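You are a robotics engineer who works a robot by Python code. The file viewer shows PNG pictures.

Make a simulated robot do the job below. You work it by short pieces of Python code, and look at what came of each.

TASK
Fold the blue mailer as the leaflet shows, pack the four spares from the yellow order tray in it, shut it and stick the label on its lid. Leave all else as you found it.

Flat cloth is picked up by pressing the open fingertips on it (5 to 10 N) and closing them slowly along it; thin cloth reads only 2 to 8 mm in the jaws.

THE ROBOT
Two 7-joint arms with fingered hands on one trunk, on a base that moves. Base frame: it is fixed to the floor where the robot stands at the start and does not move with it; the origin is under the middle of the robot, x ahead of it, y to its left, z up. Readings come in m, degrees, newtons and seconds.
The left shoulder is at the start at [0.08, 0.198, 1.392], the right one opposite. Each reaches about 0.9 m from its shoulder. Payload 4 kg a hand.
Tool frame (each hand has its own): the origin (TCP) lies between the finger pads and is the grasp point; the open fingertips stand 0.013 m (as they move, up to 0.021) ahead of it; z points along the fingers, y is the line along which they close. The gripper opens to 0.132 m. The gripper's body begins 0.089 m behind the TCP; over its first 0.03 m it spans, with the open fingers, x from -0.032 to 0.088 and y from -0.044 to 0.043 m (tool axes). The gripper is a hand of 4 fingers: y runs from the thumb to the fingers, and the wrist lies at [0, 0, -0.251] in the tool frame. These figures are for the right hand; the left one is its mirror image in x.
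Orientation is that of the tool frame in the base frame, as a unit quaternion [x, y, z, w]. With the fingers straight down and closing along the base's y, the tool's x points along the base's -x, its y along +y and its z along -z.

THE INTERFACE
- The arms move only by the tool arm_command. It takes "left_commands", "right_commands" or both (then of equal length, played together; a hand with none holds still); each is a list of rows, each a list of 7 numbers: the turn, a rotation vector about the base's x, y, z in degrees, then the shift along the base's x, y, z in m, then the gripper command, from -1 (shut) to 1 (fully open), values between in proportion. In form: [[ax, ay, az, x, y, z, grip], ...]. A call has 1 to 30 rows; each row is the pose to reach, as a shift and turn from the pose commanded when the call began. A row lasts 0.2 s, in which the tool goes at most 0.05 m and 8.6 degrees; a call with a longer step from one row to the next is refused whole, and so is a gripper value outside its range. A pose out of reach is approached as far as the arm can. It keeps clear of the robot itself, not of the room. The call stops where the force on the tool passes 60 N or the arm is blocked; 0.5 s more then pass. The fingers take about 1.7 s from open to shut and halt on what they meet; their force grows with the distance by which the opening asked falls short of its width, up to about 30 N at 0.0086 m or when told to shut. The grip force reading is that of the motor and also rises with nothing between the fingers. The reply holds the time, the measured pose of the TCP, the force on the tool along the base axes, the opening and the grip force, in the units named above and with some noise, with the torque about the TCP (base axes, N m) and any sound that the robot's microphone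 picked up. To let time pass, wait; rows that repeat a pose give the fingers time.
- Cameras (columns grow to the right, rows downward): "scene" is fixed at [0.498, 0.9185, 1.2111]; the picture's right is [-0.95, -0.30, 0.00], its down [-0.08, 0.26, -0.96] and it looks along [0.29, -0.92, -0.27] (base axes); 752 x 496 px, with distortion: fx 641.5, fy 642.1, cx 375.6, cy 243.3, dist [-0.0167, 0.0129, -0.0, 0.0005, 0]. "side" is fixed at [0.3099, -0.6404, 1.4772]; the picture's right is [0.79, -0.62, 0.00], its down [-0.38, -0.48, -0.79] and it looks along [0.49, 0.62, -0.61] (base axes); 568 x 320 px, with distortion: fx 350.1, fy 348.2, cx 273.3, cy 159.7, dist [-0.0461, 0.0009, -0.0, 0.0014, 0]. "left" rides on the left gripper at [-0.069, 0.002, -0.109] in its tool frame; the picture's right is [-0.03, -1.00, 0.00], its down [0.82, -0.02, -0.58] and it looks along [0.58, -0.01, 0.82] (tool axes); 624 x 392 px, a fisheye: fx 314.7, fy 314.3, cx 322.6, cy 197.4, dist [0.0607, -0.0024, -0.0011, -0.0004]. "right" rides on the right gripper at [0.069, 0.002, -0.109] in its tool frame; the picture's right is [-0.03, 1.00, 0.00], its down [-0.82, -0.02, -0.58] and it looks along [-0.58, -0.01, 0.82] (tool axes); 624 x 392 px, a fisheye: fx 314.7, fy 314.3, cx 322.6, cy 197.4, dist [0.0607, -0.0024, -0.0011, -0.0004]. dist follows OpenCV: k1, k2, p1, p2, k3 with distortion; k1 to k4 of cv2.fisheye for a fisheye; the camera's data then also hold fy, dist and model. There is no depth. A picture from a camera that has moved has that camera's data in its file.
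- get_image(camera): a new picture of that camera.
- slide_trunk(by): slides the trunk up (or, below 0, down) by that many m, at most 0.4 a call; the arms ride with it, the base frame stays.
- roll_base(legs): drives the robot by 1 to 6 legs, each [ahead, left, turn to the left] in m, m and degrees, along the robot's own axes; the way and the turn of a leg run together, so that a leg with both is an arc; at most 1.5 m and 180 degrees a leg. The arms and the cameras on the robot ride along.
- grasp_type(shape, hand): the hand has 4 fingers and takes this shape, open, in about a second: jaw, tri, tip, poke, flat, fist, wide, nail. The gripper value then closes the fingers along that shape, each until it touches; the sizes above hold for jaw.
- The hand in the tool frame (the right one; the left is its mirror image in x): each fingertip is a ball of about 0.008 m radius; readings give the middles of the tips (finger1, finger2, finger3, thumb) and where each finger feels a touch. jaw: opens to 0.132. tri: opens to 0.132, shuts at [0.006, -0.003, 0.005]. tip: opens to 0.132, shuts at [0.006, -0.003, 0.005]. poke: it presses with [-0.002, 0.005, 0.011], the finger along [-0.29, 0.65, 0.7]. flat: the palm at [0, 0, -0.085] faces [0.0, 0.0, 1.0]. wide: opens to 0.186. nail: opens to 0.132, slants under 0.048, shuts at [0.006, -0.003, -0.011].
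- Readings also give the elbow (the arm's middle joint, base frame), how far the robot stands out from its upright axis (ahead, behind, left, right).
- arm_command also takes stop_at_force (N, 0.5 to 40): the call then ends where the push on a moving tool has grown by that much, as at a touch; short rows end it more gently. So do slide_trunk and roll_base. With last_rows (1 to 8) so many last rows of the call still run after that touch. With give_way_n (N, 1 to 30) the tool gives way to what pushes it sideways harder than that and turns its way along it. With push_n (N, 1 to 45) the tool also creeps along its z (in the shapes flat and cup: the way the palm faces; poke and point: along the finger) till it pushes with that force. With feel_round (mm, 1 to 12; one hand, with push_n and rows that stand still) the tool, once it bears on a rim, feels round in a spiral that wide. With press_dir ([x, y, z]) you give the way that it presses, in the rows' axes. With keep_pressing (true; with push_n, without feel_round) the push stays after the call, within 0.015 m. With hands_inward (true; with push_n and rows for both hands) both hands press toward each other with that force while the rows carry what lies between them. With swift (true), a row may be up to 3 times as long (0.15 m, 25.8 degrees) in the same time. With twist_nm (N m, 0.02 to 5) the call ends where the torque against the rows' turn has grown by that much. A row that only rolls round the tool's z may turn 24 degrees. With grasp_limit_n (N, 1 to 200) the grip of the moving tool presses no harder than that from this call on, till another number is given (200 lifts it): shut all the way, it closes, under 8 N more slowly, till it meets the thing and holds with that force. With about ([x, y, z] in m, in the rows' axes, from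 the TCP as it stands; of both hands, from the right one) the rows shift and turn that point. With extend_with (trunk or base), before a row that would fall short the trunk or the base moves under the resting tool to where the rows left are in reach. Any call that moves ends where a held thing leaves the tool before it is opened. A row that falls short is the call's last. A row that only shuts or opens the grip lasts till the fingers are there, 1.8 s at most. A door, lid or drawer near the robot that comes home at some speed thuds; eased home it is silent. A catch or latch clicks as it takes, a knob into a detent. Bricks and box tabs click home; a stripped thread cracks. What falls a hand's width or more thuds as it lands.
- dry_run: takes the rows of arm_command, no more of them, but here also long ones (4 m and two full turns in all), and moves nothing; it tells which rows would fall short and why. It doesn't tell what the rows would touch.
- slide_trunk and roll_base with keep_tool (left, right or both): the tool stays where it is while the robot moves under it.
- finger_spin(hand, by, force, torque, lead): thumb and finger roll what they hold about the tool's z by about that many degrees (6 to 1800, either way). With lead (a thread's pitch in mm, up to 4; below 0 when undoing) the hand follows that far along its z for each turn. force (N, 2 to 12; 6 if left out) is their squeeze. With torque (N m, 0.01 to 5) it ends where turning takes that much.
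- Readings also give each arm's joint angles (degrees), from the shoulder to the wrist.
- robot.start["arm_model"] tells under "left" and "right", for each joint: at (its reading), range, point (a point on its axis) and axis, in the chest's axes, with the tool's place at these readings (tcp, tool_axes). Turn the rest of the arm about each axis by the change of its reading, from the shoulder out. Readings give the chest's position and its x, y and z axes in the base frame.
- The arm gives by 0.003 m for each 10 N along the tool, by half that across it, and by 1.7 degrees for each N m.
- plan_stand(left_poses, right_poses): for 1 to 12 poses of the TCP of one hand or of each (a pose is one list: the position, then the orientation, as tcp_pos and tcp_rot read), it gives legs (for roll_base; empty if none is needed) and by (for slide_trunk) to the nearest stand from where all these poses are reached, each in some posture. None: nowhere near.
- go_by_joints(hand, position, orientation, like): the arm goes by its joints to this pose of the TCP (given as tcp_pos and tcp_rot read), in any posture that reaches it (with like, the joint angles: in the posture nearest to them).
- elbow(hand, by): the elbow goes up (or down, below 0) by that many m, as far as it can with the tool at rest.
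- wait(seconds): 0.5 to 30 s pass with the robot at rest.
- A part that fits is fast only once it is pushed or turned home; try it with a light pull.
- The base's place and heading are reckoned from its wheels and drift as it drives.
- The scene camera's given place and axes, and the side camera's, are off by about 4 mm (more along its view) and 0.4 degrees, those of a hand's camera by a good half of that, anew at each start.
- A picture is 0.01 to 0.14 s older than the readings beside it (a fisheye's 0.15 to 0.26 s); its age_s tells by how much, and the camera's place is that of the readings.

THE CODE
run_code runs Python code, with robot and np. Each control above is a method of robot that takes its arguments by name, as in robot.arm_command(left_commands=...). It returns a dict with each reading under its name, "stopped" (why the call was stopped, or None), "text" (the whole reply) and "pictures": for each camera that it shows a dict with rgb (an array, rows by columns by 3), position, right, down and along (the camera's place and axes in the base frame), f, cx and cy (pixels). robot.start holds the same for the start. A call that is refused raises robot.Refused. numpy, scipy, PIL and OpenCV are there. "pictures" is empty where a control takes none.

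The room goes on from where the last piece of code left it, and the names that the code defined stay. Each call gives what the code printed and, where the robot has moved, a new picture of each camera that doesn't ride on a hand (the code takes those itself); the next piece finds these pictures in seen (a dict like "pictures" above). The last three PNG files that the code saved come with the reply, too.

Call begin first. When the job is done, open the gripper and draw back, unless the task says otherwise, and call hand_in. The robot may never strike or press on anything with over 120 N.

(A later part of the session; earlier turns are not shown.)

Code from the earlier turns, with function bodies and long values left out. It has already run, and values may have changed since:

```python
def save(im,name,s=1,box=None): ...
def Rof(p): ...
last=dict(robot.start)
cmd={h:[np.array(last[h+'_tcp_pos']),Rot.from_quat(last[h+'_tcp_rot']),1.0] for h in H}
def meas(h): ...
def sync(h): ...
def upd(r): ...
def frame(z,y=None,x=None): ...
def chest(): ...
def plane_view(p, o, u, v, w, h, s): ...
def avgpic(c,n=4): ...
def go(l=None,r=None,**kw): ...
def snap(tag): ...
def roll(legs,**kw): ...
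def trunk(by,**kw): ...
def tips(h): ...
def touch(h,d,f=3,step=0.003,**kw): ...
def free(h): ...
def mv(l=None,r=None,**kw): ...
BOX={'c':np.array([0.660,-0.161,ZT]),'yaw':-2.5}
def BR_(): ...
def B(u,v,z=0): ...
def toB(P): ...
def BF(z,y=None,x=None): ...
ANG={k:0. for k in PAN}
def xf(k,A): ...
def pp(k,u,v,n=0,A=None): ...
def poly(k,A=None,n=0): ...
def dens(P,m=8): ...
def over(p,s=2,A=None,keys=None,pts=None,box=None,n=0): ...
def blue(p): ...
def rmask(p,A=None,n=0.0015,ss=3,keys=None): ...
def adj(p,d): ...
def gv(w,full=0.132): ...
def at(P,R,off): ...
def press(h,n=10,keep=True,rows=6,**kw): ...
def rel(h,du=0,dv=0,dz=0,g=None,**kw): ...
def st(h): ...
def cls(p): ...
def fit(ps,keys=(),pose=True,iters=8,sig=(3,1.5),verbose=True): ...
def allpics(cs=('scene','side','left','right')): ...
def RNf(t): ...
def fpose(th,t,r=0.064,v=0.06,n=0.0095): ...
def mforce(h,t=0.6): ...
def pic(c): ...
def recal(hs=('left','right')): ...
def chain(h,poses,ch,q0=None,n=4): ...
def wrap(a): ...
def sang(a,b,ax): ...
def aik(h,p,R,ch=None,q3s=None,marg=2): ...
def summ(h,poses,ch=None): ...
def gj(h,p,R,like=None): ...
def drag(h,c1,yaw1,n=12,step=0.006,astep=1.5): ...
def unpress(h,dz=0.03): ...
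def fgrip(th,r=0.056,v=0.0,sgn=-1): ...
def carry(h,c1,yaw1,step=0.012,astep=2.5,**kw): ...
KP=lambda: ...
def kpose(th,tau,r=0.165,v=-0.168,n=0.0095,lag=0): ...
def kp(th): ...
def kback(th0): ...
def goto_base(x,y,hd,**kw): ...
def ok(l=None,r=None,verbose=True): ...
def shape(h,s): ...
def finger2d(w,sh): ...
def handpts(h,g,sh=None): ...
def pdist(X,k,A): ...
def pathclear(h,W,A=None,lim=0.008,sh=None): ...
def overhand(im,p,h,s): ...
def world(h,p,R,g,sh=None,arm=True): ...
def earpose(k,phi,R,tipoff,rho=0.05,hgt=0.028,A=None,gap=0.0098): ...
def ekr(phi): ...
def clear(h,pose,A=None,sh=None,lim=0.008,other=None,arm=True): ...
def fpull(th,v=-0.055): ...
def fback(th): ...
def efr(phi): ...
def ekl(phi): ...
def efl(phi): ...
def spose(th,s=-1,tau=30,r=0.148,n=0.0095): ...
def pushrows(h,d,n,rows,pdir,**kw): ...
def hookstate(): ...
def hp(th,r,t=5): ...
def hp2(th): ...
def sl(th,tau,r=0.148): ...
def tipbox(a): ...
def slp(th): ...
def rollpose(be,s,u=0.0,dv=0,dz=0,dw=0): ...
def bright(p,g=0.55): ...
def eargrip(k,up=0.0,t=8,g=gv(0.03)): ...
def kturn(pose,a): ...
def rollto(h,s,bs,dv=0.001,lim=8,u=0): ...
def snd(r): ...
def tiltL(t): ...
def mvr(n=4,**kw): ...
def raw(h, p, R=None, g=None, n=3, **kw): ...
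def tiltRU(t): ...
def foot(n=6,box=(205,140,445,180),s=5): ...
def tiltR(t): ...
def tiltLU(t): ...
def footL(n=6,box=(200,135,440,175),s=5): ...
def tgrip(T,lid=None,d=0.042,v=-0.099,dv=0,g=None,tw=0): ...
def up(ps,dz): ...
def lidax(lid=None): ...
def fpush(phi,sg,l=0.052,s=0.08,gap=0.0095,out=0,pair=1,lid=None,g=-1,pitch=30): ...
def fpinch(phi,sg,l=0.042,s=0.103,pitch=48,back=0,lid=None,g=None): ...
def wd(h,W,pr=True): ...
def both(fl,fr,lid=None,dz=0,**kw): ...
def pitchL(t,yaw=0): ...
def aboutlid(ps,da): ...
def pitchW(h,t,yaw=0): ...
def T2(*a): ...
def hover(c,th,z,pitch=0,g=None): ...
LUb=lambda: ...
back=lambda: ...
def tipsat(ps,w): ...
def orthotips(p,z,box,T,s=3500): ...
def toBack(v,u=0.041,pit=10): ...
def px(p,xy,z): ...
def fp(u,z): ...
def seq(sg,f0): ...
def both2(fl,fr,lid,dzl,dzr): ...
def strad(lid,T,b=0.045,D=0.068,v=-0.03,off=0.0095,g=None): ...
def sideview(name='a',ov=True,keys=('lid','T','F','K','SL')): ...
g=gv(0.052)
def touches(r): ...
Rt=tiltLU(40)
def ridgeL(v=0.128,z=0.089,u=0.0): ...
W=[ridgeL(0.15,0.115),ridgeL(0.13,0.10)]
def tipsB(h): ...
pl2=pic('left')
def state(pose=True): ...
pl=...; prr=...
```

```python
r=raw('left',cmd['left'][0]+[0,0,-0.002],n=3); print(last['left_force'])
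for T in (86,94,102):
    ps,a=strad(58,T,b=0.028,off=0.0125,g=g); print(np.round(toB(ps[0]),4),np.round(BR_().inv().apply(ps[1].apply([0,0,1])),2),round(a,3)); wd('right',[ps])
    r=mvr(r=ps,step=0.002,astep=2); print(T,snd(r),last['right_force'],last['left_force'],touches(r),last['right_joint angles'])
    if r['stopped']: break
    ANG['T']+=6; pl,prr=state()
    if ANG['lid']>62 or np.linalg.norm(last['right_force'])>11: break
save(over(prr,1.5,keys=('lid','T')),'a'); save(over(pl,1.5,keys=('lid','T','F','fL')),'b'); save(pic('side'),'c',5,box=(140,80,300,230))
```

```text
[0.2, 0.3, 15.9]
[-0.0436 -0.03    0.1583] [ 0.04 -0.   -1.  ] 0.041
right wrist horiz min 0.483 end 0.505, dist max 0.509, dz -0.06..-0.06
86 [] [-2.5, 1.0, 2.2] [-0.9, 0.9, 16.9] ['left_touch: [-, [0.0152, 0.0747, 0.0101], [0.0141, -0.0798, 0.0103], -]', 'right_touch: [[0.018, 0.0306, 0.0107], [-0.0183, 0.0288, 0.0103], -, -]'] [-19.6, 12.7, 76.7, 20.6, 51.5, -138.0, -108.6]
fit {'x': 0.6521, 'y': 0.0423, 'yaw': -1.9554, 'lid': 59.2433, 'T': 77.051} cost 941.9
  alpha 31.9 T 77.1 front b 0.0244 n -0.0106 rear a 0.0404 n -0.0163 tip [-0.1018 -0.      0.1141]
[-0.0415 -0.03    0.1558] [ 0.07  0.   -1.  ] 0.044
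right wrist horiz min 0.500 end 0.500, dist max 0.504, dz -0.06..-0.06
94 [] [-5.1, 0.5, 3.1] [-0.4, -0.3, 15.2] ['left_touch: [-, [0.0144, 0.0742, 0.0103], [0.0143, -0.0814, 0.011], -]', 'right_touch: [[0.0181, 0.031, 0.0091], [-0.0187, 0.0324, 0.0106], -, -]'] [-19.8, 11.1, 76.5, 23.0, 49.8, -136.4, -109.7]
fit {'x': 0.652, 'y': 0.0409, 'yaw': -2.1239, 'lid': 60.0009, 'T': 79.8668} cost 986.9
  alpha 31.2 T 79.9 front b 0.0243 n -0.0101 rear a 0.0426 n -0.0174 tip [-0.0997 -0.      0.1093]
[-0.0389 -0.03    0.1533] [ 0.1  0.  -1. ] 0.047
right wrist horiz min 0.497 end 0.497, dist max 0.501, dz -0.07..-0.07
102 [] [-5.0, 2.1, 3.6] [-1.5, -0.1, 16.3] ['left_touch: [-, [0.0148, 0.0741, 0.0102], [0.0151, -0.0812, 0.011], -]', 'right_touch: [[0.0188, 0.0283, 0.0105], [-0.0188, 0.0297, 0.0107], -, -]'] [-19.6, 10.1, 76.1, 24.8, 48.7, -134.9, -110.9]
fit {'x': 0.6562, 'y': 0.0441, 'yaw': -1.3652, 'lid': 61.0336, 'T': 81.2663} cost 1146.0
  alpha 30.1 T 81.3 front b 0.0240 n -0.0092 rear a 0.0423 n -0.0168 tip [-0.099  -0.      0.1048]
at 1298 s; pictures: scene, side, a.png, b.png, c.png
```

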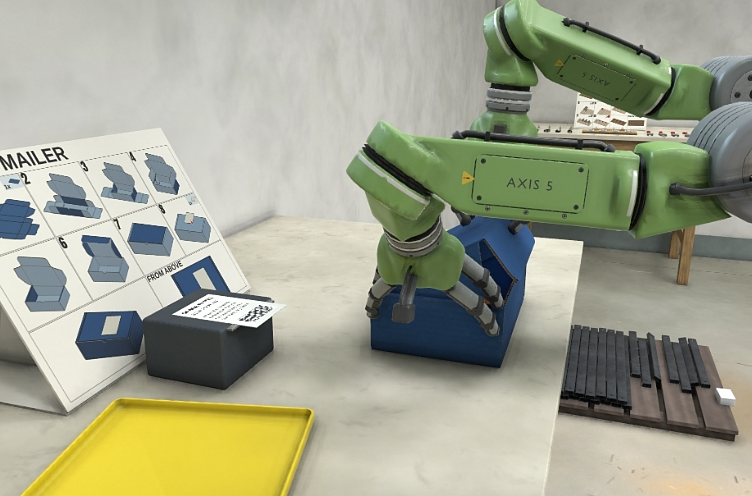

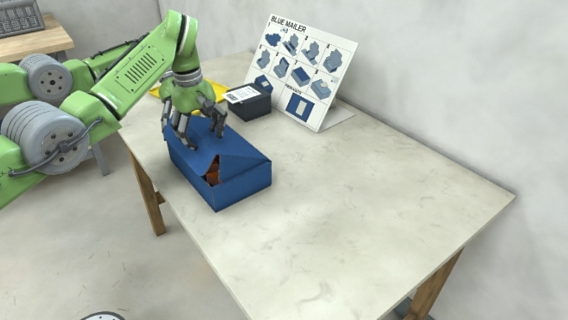

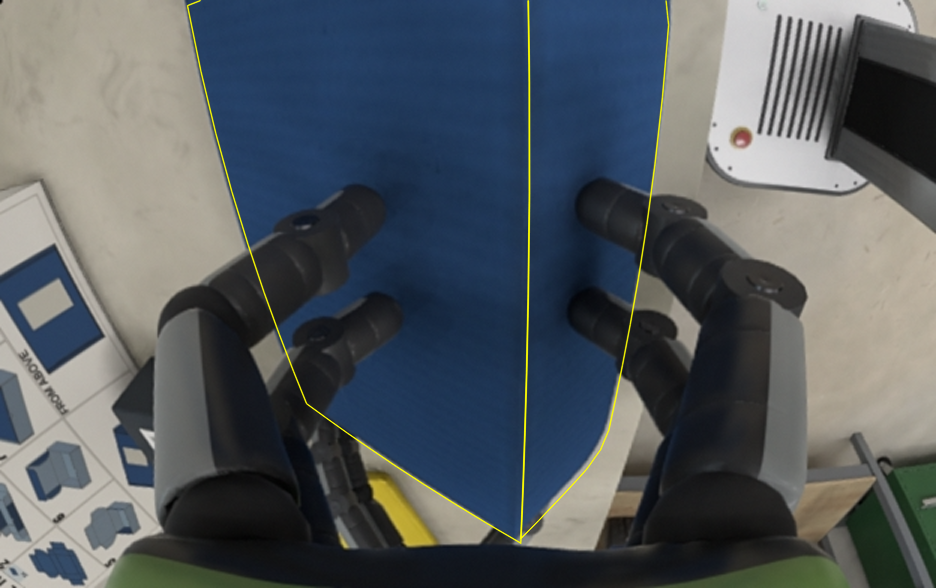

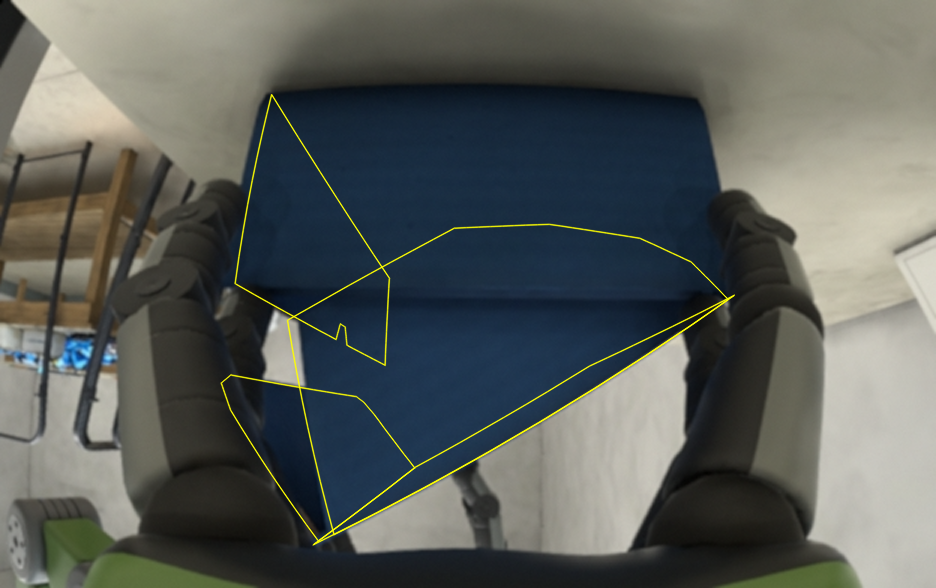

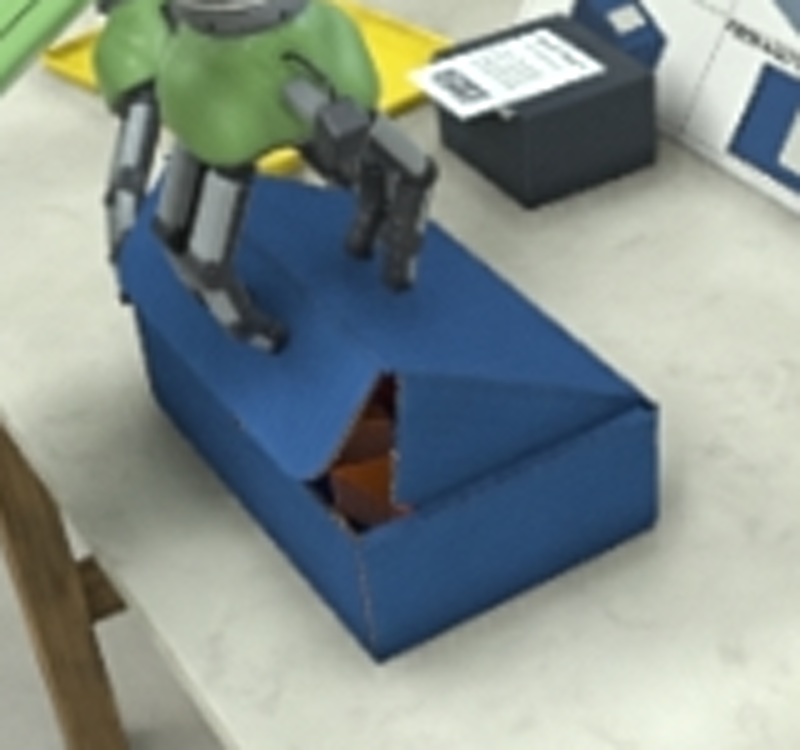

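```python
BOX['c'][:2]=[0.652,0.042]; BOX['yaw']=-2.0
def state(pose=False):
    pl=pic('left'); prr=pic('right'); fit([pl,prr],['K','lid','T'],pose=pose)
    tp=tipsB('right'); c=toB(pp('T',0.322,0,0)); e=toB(pp('T',1.322,0,0))-c; n=toB(pp('T',0.322,0,1))-c
    f=tp[:2].mean(0)-c; rr=tp[2:].mean(0)-c; el=toB(pp('lid',-0.678,0,0))-c; nl=toB(pp('lid',0.322,0,1))-c
    print('  alpha %.1f T %.1f front b %.4f n %.4f rear a %.4f n %.4f tip'%(180-ANG['K']-ANG['lid'],ANG['T'],f@e,f@n,rr@el,rr@nl),np.round(toB(pp('T',0.392,0,0)),4))
    return pl,prr
pl,prr=state()
g=gv(0.072); p0,R0,_=cmd['right']; U=BR_().apply([1,0,0])
r=raw('right',p0-0.011*U,g=g,n=5); print(snd(r),last['right_force'],last['right_grip_width'],touches(r))
ANG['T']=60; pl,prr=state()
save(over(prr,1.5,keys=('lid','T')),'a'); save(over(pl,1.5,keys=('lid','T','F','fL','SL')),'b'); save(pic('side'),'c',5,box=(140,80,300,230))
```

```text
fit {'K': 84.7725, 'lid': 65.284, 'T': 80.3015} cost 1009.4
  alpha 29.9 T 80.3 front b 0.0240 n -0.0100 rear a 0.0414 n -0.0170 tip [-0.0946 -0.      0.1046]
[] [0.2, 0.1, 0.5] 0.0713 ['left_touch: [-, [0.0148, 0.0745, 0.0101], [0.0143, -0.08, 0.0115], -]', 'right_touch: [[0.017, 0.0444, 0.013], -, -, -]']
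fit {'K': 84.2692, 'lid': 66.451, 'T': 60.7501} cost 1099.5
  alpha 29.3 T 60.8 front b 0.0434 n -0.0115 rear a 0.0415 n -0.0172 tip [-0.1099 -0.      0.1203]
at 1300 s; pictures: scene, side, a.png, b.png, c.png
```

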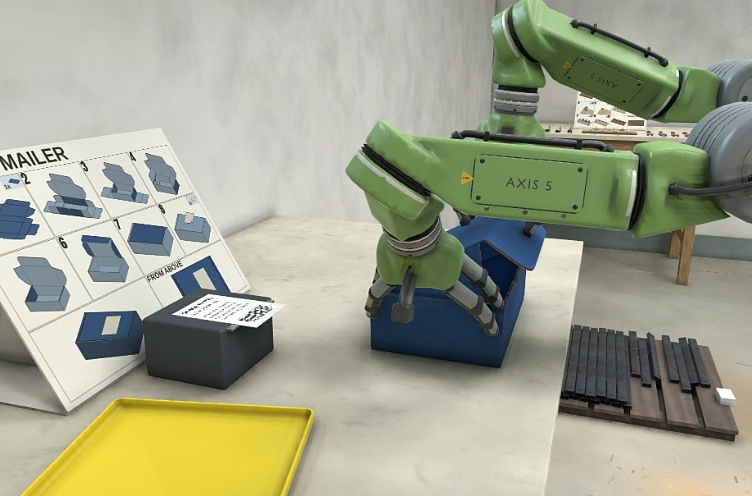

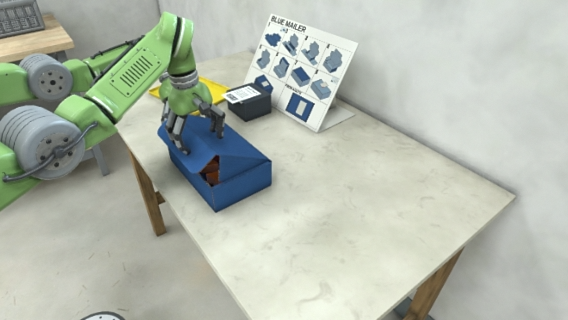

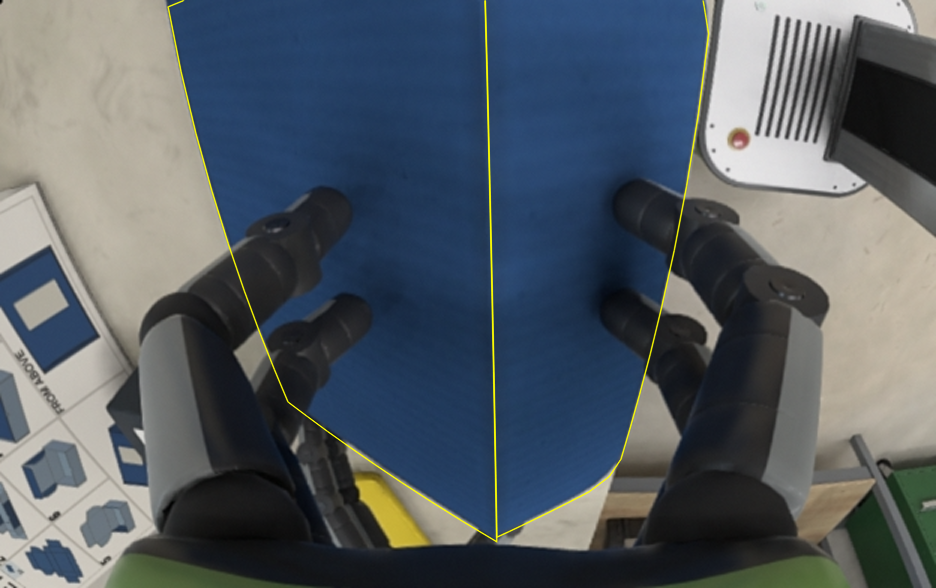

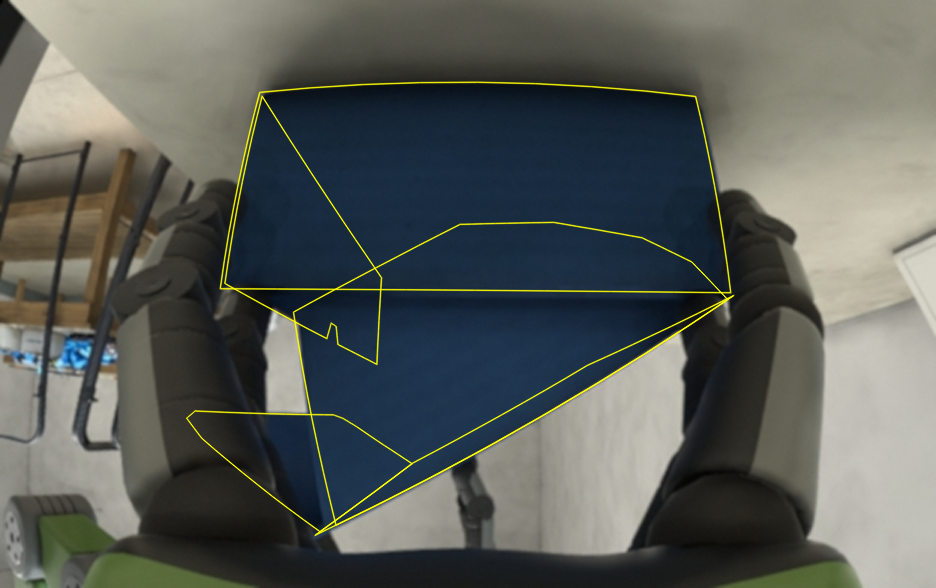

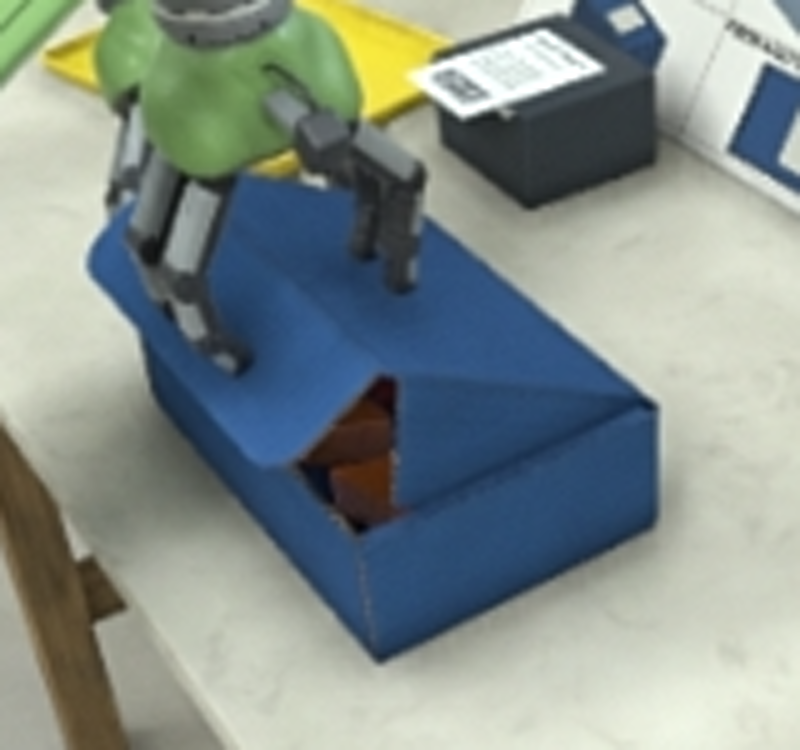

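```python
def strad2(lid,T,b,D=0.088,v=-0.03,offf=0.011,offr=0.016,g=None):
    A={**ANG,'lid':lid,'T':T}
    Cf=pp('T',0.322+b,v,-offf,A); o=pp('lid',0.322,v,-offr,A); e=pp('lid',-0.678,v,-offr,A)-o
    d=o-Cf; bb=d@e; a=-bb+np.sqrt(bb*bb-(d@d-D*D)); Cr=o+e*a
    y=(Cf-Cr)/D; V=BR_().apply([0,1,0]); x=-V; z=np.cross(x,y)
    return ((Cf+Cr)/2-z*0.005,frame(z,y=y),g)
L0=ANG['lid']
r=mvr(r=[strad2(L0,54,0.046,v=-0.01,offf=0.014,g=g),strad2(L0,54,0.060,v=0.0,offf=0.014,g=g)],step=0.003,astep=2); print(snd(r),last['right_force'],touches(r),last['right_joint angles'])
ANG['T']=56; pl,prr=state()
L0=ANG['lid']
for T,b in ((66,0.057),(76,0.054),(86,0.051)):
    ps=strad2(L0,T,b,v=0.0,g=g); wd('right',[ps])
    r=mvr(r=ps,step=0.003,astep=2); print(T,snd(r),last['right_force'],last['left_force'],touches(r)[1:],last['right_joint angles'])
    if r['stopped']: break
    ANG['T']=T-2; pl,prr=state()
    if 180-ANG['K']-ANG['lid']<26.5 or np.linalg.norm(last['right_force'])>9: break
save(over(prr,1.5,keys=('lid','T')),'a'); save(over(pl,1.5,keys=('lid','T','F','fL','SL')),'b'); save(pic('side'),'c',5,box=(140,80,300,230))
```

```text
[] [0.6, -0.2, 0.8] ['left_touch: [-, [0.0156, 0.0743, 0.0101], [0.0149, -0.081, 0.0106], -]', 'right_touch: [-, -, -, [0.0191, -0.0386, 0.0112]]'] [-25.2, -1.4, 82.7, 32.8, 43.8, -132.0, -108.2]
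fit {'K': 85.334, 'lid': 62.8789, 'T': 59.4511} cost 1194.3
  alpha 31.8 T 59.5 front b 0.0626 n -0.0114 rear a 0.0233 n -0.0108 tip [-0.11   -0.      0.1306]
right wrist horiz min 0.451 end 0.451, dist max 0.457, dz -0.07..-0.07
66 [] [-0.5, 0.6, 0.7] [-0.7, 0.5, 17.2] ['right_touch: [[0.0157, 0.0457, 0.016], -, -, -]'] [-25.8, -3.5, 81.4, 37.3, 39.3, -128.2, -110.7]
fit {'K': 84.3967, 'lid': 63.9402, 'T': 66.425} cost 1229.1
  alpha 31.7 T 66.4 front b 0.0567 n -0.0109 rear a 0.0287 n -0.0160 tip [-0.1044  0.      0.1228]
right wrist horiz min 0.455 end 0.455, dist max 0.461, dz -0.08..-0.08
76 [] [-2.1, 0.2, 0.6] [-0.9, 0.3, 16.9] ['right_touch: [[0.0158, 0.0439, 0.013], [-0.0214, 0.0442, 0.0125], -, -]'] [-25.6, -2.1, 79.3, 37.6, 37.6, -126.1, -112.4]
fit {'K': 84.8507, 'lid': 63.3232, 'T': 75.3429} cost 1177.5
  alpha 31.8 T 75.3 front b 0.0498 n -0.0110 rear a 0.0373 n -0.0193 tip [-0.098   0.      0.1149]
right wrist horiz min 0.458 end 0.458, dist max 0.466, dz -0.08..-0.08
86 [] [-3.3, -0.5, 1.5] [0.4, 0.0, 16.7] ['right_touch: [[0.0181, 0.0403, 0.011], [-0.0176, 0.0386, 0.0106], -, -]'] [-25.3, -1.8, 77.5, 38.5, 36.1, -123.6, -114.0]
fit {'K': 84.341, 'lid': 63.8201, 'T': 85.8911} cost 1181.4
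  alpha 31.8 T 85.9 front b 0.0493 n -0.0101 rear a 0.0452 n -0.0172 tip [-0.0877  0.      0.1064]
at 1307 s; pictures: scene, side, a.png, b.png, c.png
```

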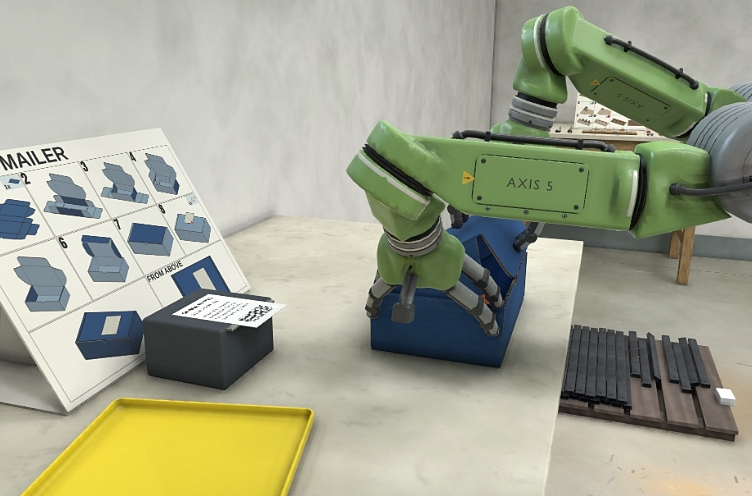

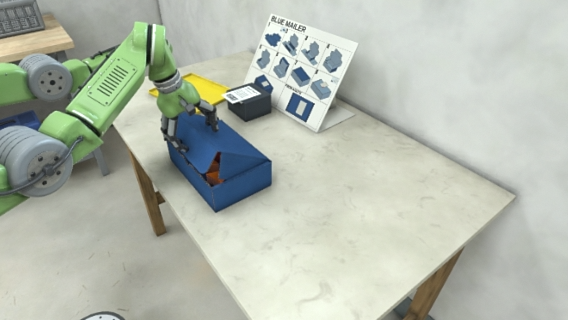

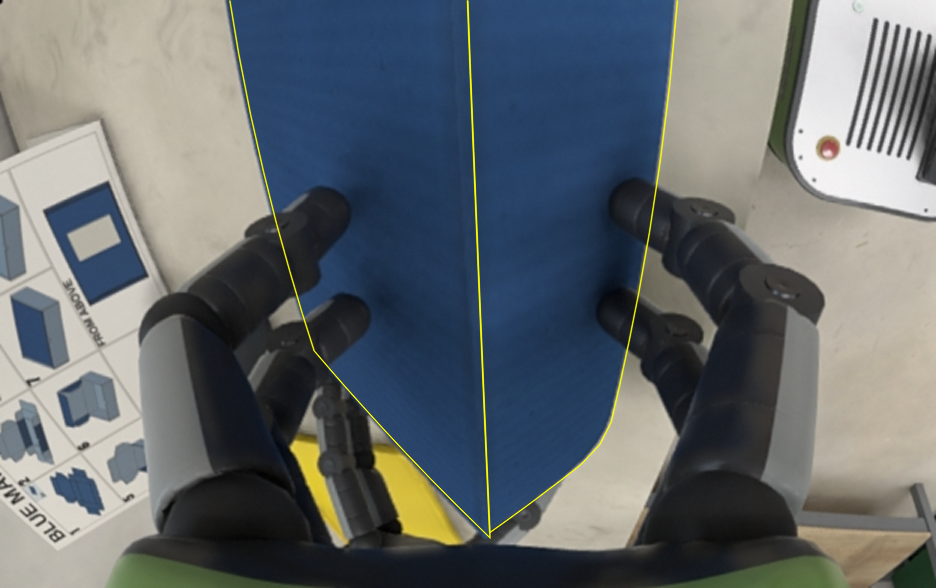

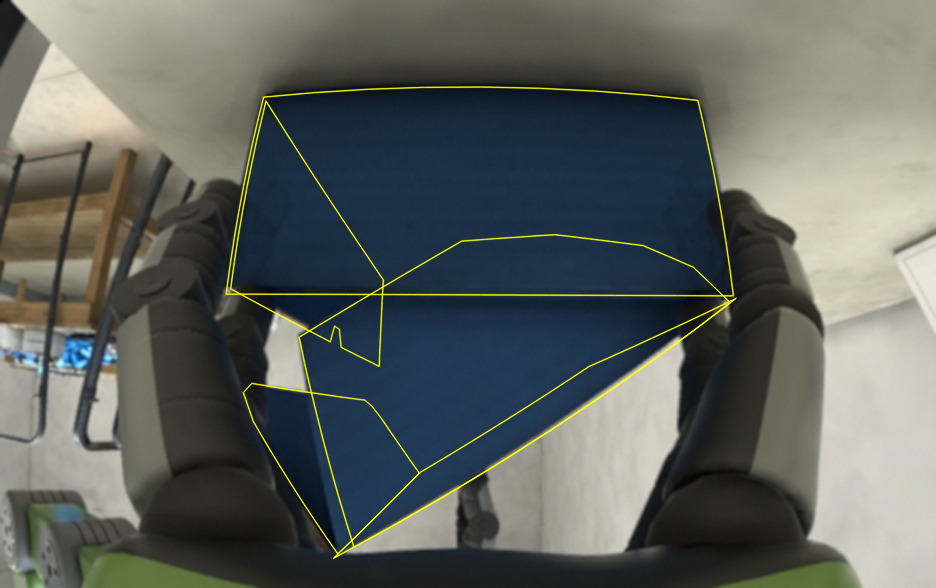

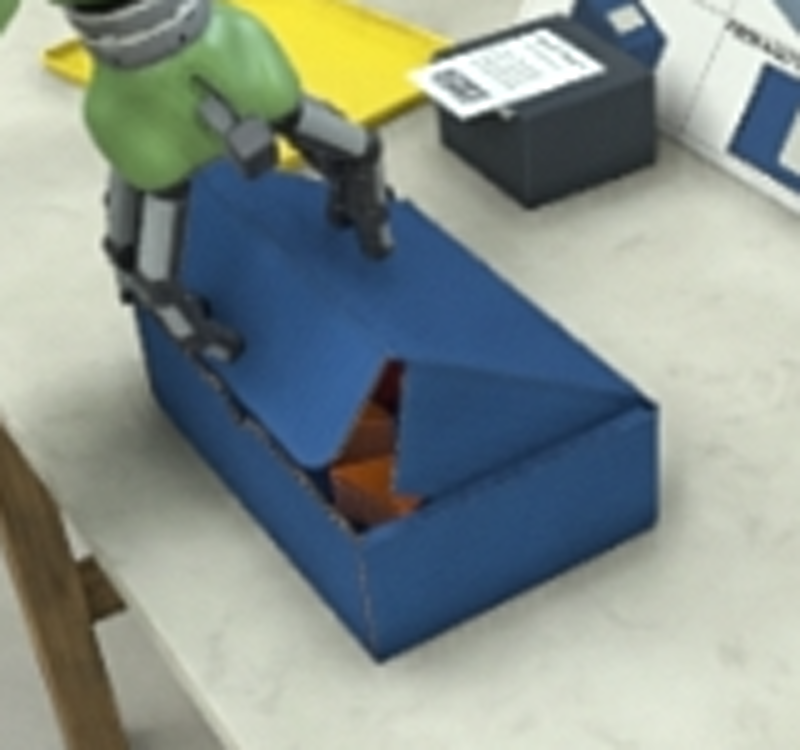

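```python
L0=ANG['lid']
for T,b,offr in ((94,0.048,0.013),(102,0.046,0.010)):
    ps=strad2(L0,T,b,v=0.0,offf=0.010,offr=offr,g=g); wd('right',[ps])
    r=mvr(r=ps,step=0.003,astep=2); print(T,snd(r),last['right_force'],last['left_force'],touches(r)[1:],last['right_joint angles'])
    if r['stopped']: break
    ANG['T']=T-2; pl,prr=state()
    if 180-ANG['K']-ANG['lid']<26.5 or np.linalg.norm(last['right_force'])>9: break
save(over(prr,1.5,keys=('lid','T')),'a'); save(over(pl,1.5,keys=('lid','T','F','fL','SL')),'b'); save(pic('side'),'c',5,box=(140,80,300,230))
```

```text
right wrist horiz min 0.481 end 0.481, dist max 0.489, dz -0.09..-0.09
94 [] [-3.2, 0.0, 1.0] [-0.5, 1.1, 16.5] ['right_touch: [[0.0177, 0.0396, 0.0089], [-0.0189, 0.0393, 0.0087], -, -]'] [-24.2, 4.6, 74.4, 32.8, 38.7, -125.1, -113.9]
fit {'K': 84.1497, 'lid': 63.8058, 'T': 94.1029} cost 1285.8
  alpha 32.0 T 94.1 front b 0.0489 n -0.0090 rear a 0.0570 n -0.0123 tip [-0.0788  0.      0.1017]
right wrist horiz min 0.504 end 0.504, dist max 0.512, dz -0.09..-0.09
102 [] [-4.1, 1.0, 2.6] [-0.4, 1.1, 16.0] ['right_touch: [[0.0188, 0.0383, 0.0089], [-0.0177, 0.0391, 0.0095], -, [0.0193, -0.0393, 0.011]]'] [-22.9, 11.7, 70.6, 26.7, 41.7, -126.8, -113.5]
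fit {'K': 84.3992, 'lid': 63.4633, 'T': 100.8074} cost 1391.6
  alpha 32.1 T 100.8 front b 0.0457 n -0.0086 rear a 0.0675 n -0.0111 tip [-0.0717  0.      0.0986]
at 1309 s; pictures: scene, side, a.png, b.png, c.png
```

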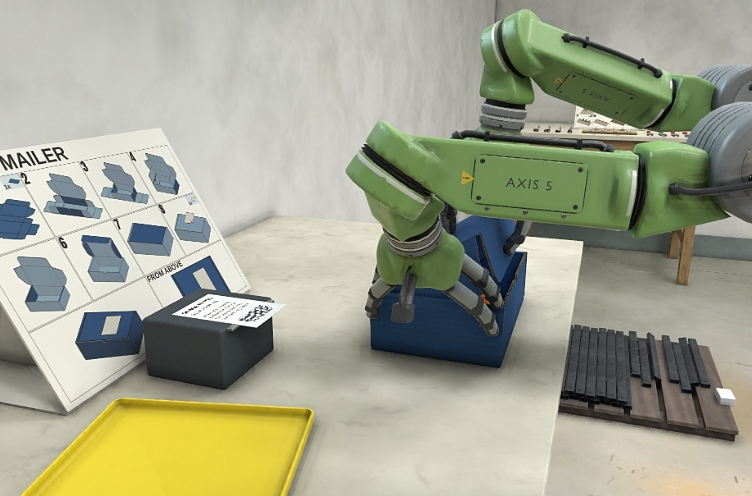

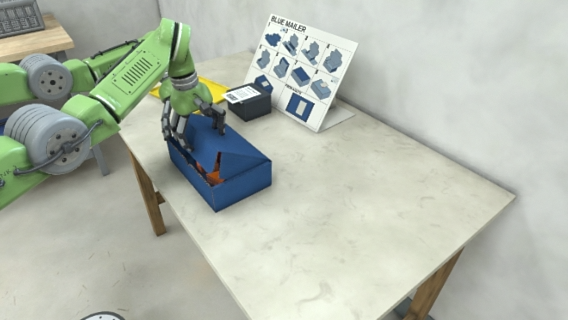

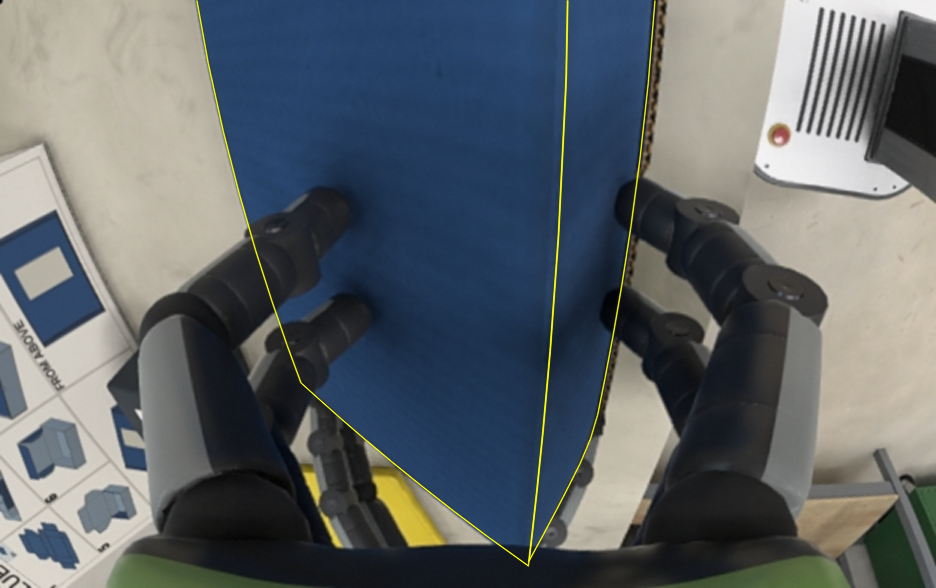

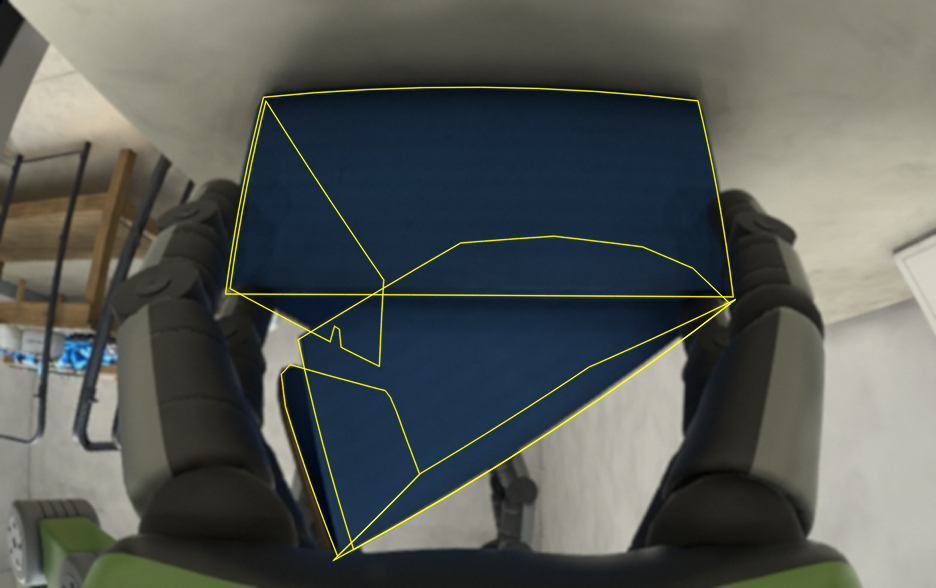

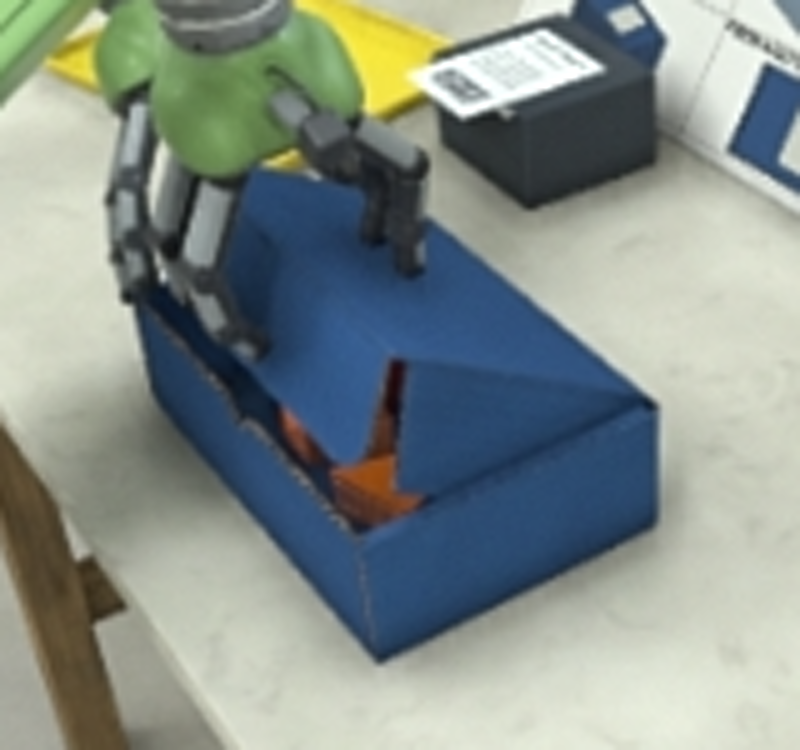

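```python
for da in (4,3.5,3):
    ps=aboutlid(cmd['right'],da); ps=(ps[0],ps[1],g); wd('right',[ps])
    r=mvr(r=ps,step=0.003,astep=1.2); print(da,snd(r),last['right_force'],last['left_force'],touches(r)[1:],last['right_joint angles'])
    if r['stopped']: break
    ANG['lid']+=da; pl,prr=state()
    if np.linalg.norm(last['right_force'])>9: break
save(prr,'a',1.5); save(over(pl,1.5,keys=('lid','T','F','fL','SL')),'b'); save(pic('side'),'c',5,box=(140,80,300,230))
```

```text
right wrist horiz min 0.485 end 0.485, dist max 0.495, dz -0.10..-0.10
4 [] [-3.0, -0.6, 2.6] [0.0, 0.2, 16.6] ['right_touch: [[0.0182, 0.0371, 0.0078], [-0.0179, 0.0369, 0.0076], [-0.0182, -0.0394, 0.01], [0.0189, -0.0394, 0.0097]]'] [-24.0, 5.3, 72.0, 33.0, 37.3, -122.7, -115.3]
fit {'K': 83.886, 'lid': 67.1934, 'T': 100.3967} cost 1502.7
  alpha 28.9 T 100.4 front b 0.0469 n -0.0060 rear a 0.0683 n -0.0109 tip [-0.0724  0.      0.0895]
right wrist horiz min 0.469 end 0.469, dist max 0.482, dz -0.11..-0.11
3.5 [] [-2.1, -0.9, 3.0] [1.4, 0.1, 16.6] ['right_touch: [[0.0183, 0.0378, 0.0088], [-0.0179, 0.0381, 0.008], [-0.0184, -0.0398, 0.0097], [0.0182, -0.0395, 0.0107]]'] [-24.8, 0.3, 72.5, 38.0, 33.5, -118.8, -116.9]
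fit {'K': 83.606, 'lid': 70.8948, 'T': 100.4985} cost 1569.7
  alpha 25.5 T 100.5 front b 0.0485 n -0.0074 rear a 0.0672 n -0.0091 tip [-0.0723 -0.      0.0797]
right wrist horiz min 0.456 end 0.456, dist max 0.472, dz -0.12..-0.12
3 [] [-2.4, 0.3, 2.0] [0.0, 0.3, 15.5] ['right_touch: [[0.0183, 0.038, 0.0075], [-0.0179, 0.0372, 0.0079], [-0.0182, -0.0391, 0.0113], [0.019, -0.0383, 0.0108]]'] [-25.5, -3.9, 72.5, 42.6, 30.1, -114.9, -118.6]
fit {'K': 82.9463, 'lid': 74.6313, 'T': 98.0163} cost 1595.4
  alpha 22.4 T 98.0 front b 0.0473 n -0.0073 rear a 0.0665 n -0.0101 tip [-0.0743  0.      0.0714]
at 1313 s; pictures: scene, side, a.png, b.png, c.png
```

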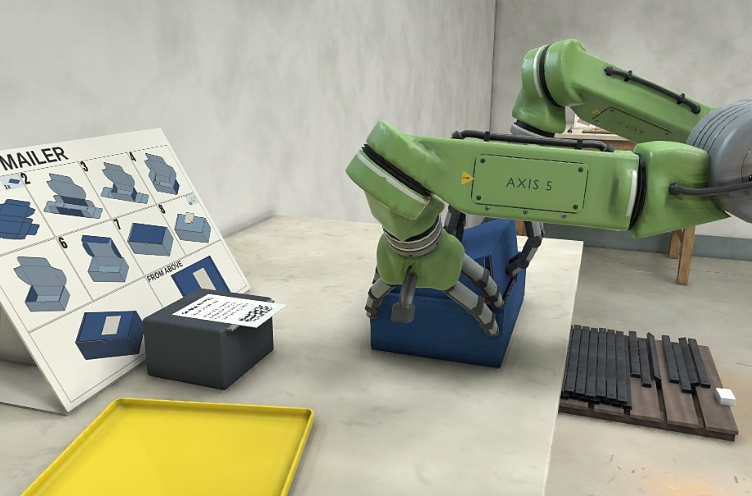

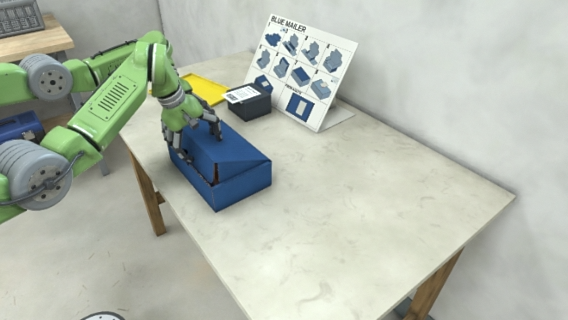

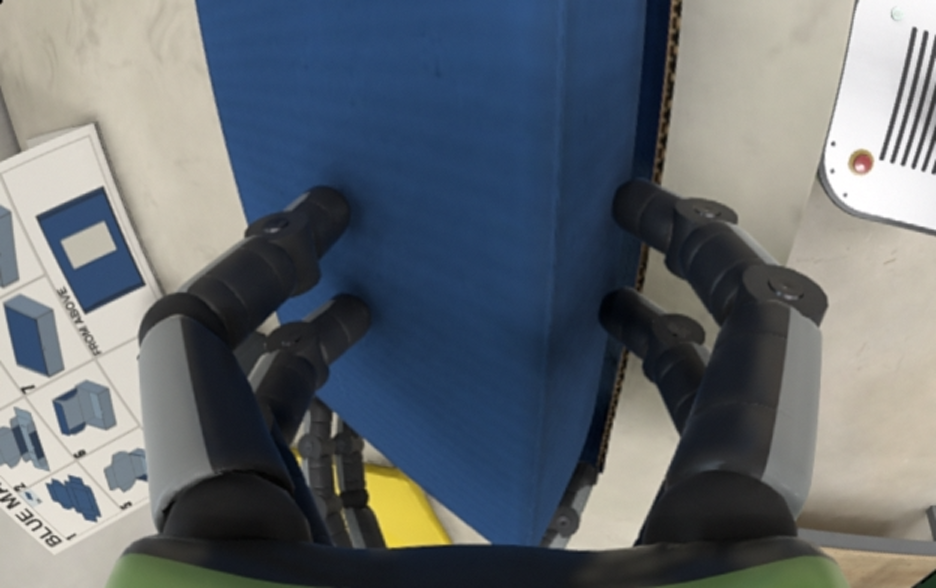

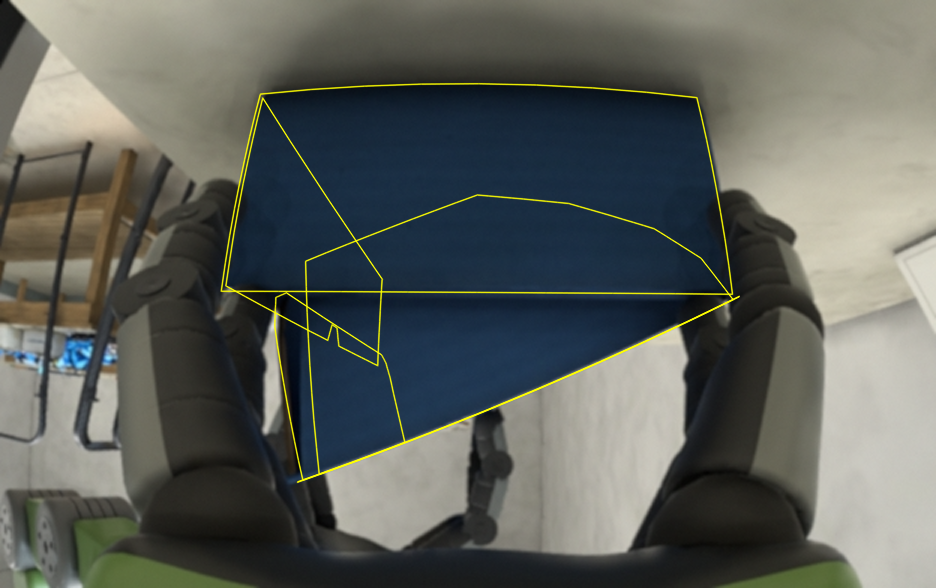

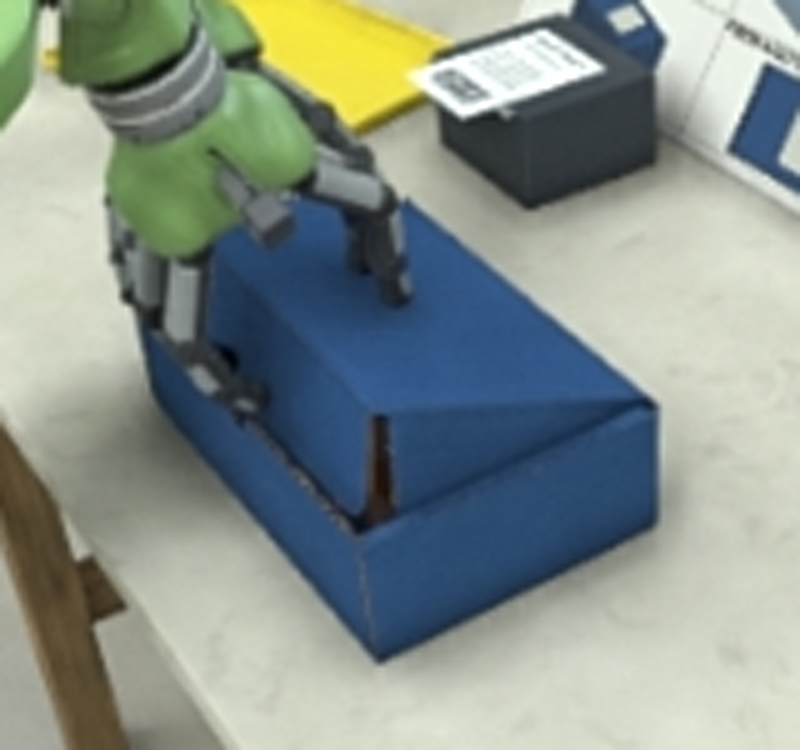

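```python
ps=aboutlid(cmd['right'],1.5); r=mvr(r=(ps[0],ps[1],g),step=0.003,astep=1.2); ANG['lid']+=1.5
print(snd(r),last['right_force'],touches(r)[1:],tipsB('right'))
def rearpose(Cr,pitch,w):
    a=np.radians(pitch); R=BF((np.sin(a),0,-np.cos(a)),x=(0,-1,0))
    return (Cr-R.apply([0,-(w/2+0.008),0.005]),R,gv(w))
p0,R0,_=cmd['right']; Cr=p0+R0.apply([0,-0.044,0.005]); zz=BR_().inv().apply(R0.apply([0,0,1])); pit=np.degrees(np.arctan2(zz[0],-zz[2])); print(pit,toB(Cr))
ps=rearpose(Cr+[0,0,-0.002],pit-10,0.096); wd('right',[ps])
r=mvr(r=ps,step=0.002,astep=1.5); print(snd(r),last['right_force'],touches(r)[1:],tipsB('right'))
pl,prr=state()
save(prr,'a',1.5); save(over(pl,1.5,keys=('lid','T','F','fL','SL')),'b'); save(pic('side'),'c',5,box=(140,80,300,230))
```

```text
[] [-2.1, 1.3, 2.0] ['right_touch: [[0.0185, 0.038, 0.0081], [-0.0182, 0.0374, 0.0093], [-0.0181, -0.0398, 0.0099], [0.0187, -0.0394, 0.011]]'] [[-0.0758 -0.0192  0.0886]
 [-0.0766  0.0163  0.089 ]
 [ 0.0074  0.0167  0.1192]
 [ 0.0069 -0.0203  0.1194]]
20.40341564316183 [0.0052 0.     0.1195]
right wrist horiz min 0.463 end 0.476, dist max 0.489, dz -0.12..-0.11
[] [-0.2, -0.1, 2.9] ['right_touch: [-, -, [-0.0181, -0.0535, 0.0105], [0.0178, -0.0542, 0.0108]]'] [[-0.1026 -0.0181  0.0981]
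 [-0.1019  0.017   0.0976]
 [ 0.0086  0.0168  0.1177]
 [ 0.0089 -0.0187  0.1187]]
fit {'K': 83.673, 'lid': 75.8538, 'T': 96.2082} cost 1452.3
  alpha 20.5 T 96.2 front b 0.0457 n -0.0321 rear a 0.0698 n -0.0090 tip [-0.0771 -0.      0.0664]
at 1316 s; pictures: scene, side, a.png, b.png, c.png
```

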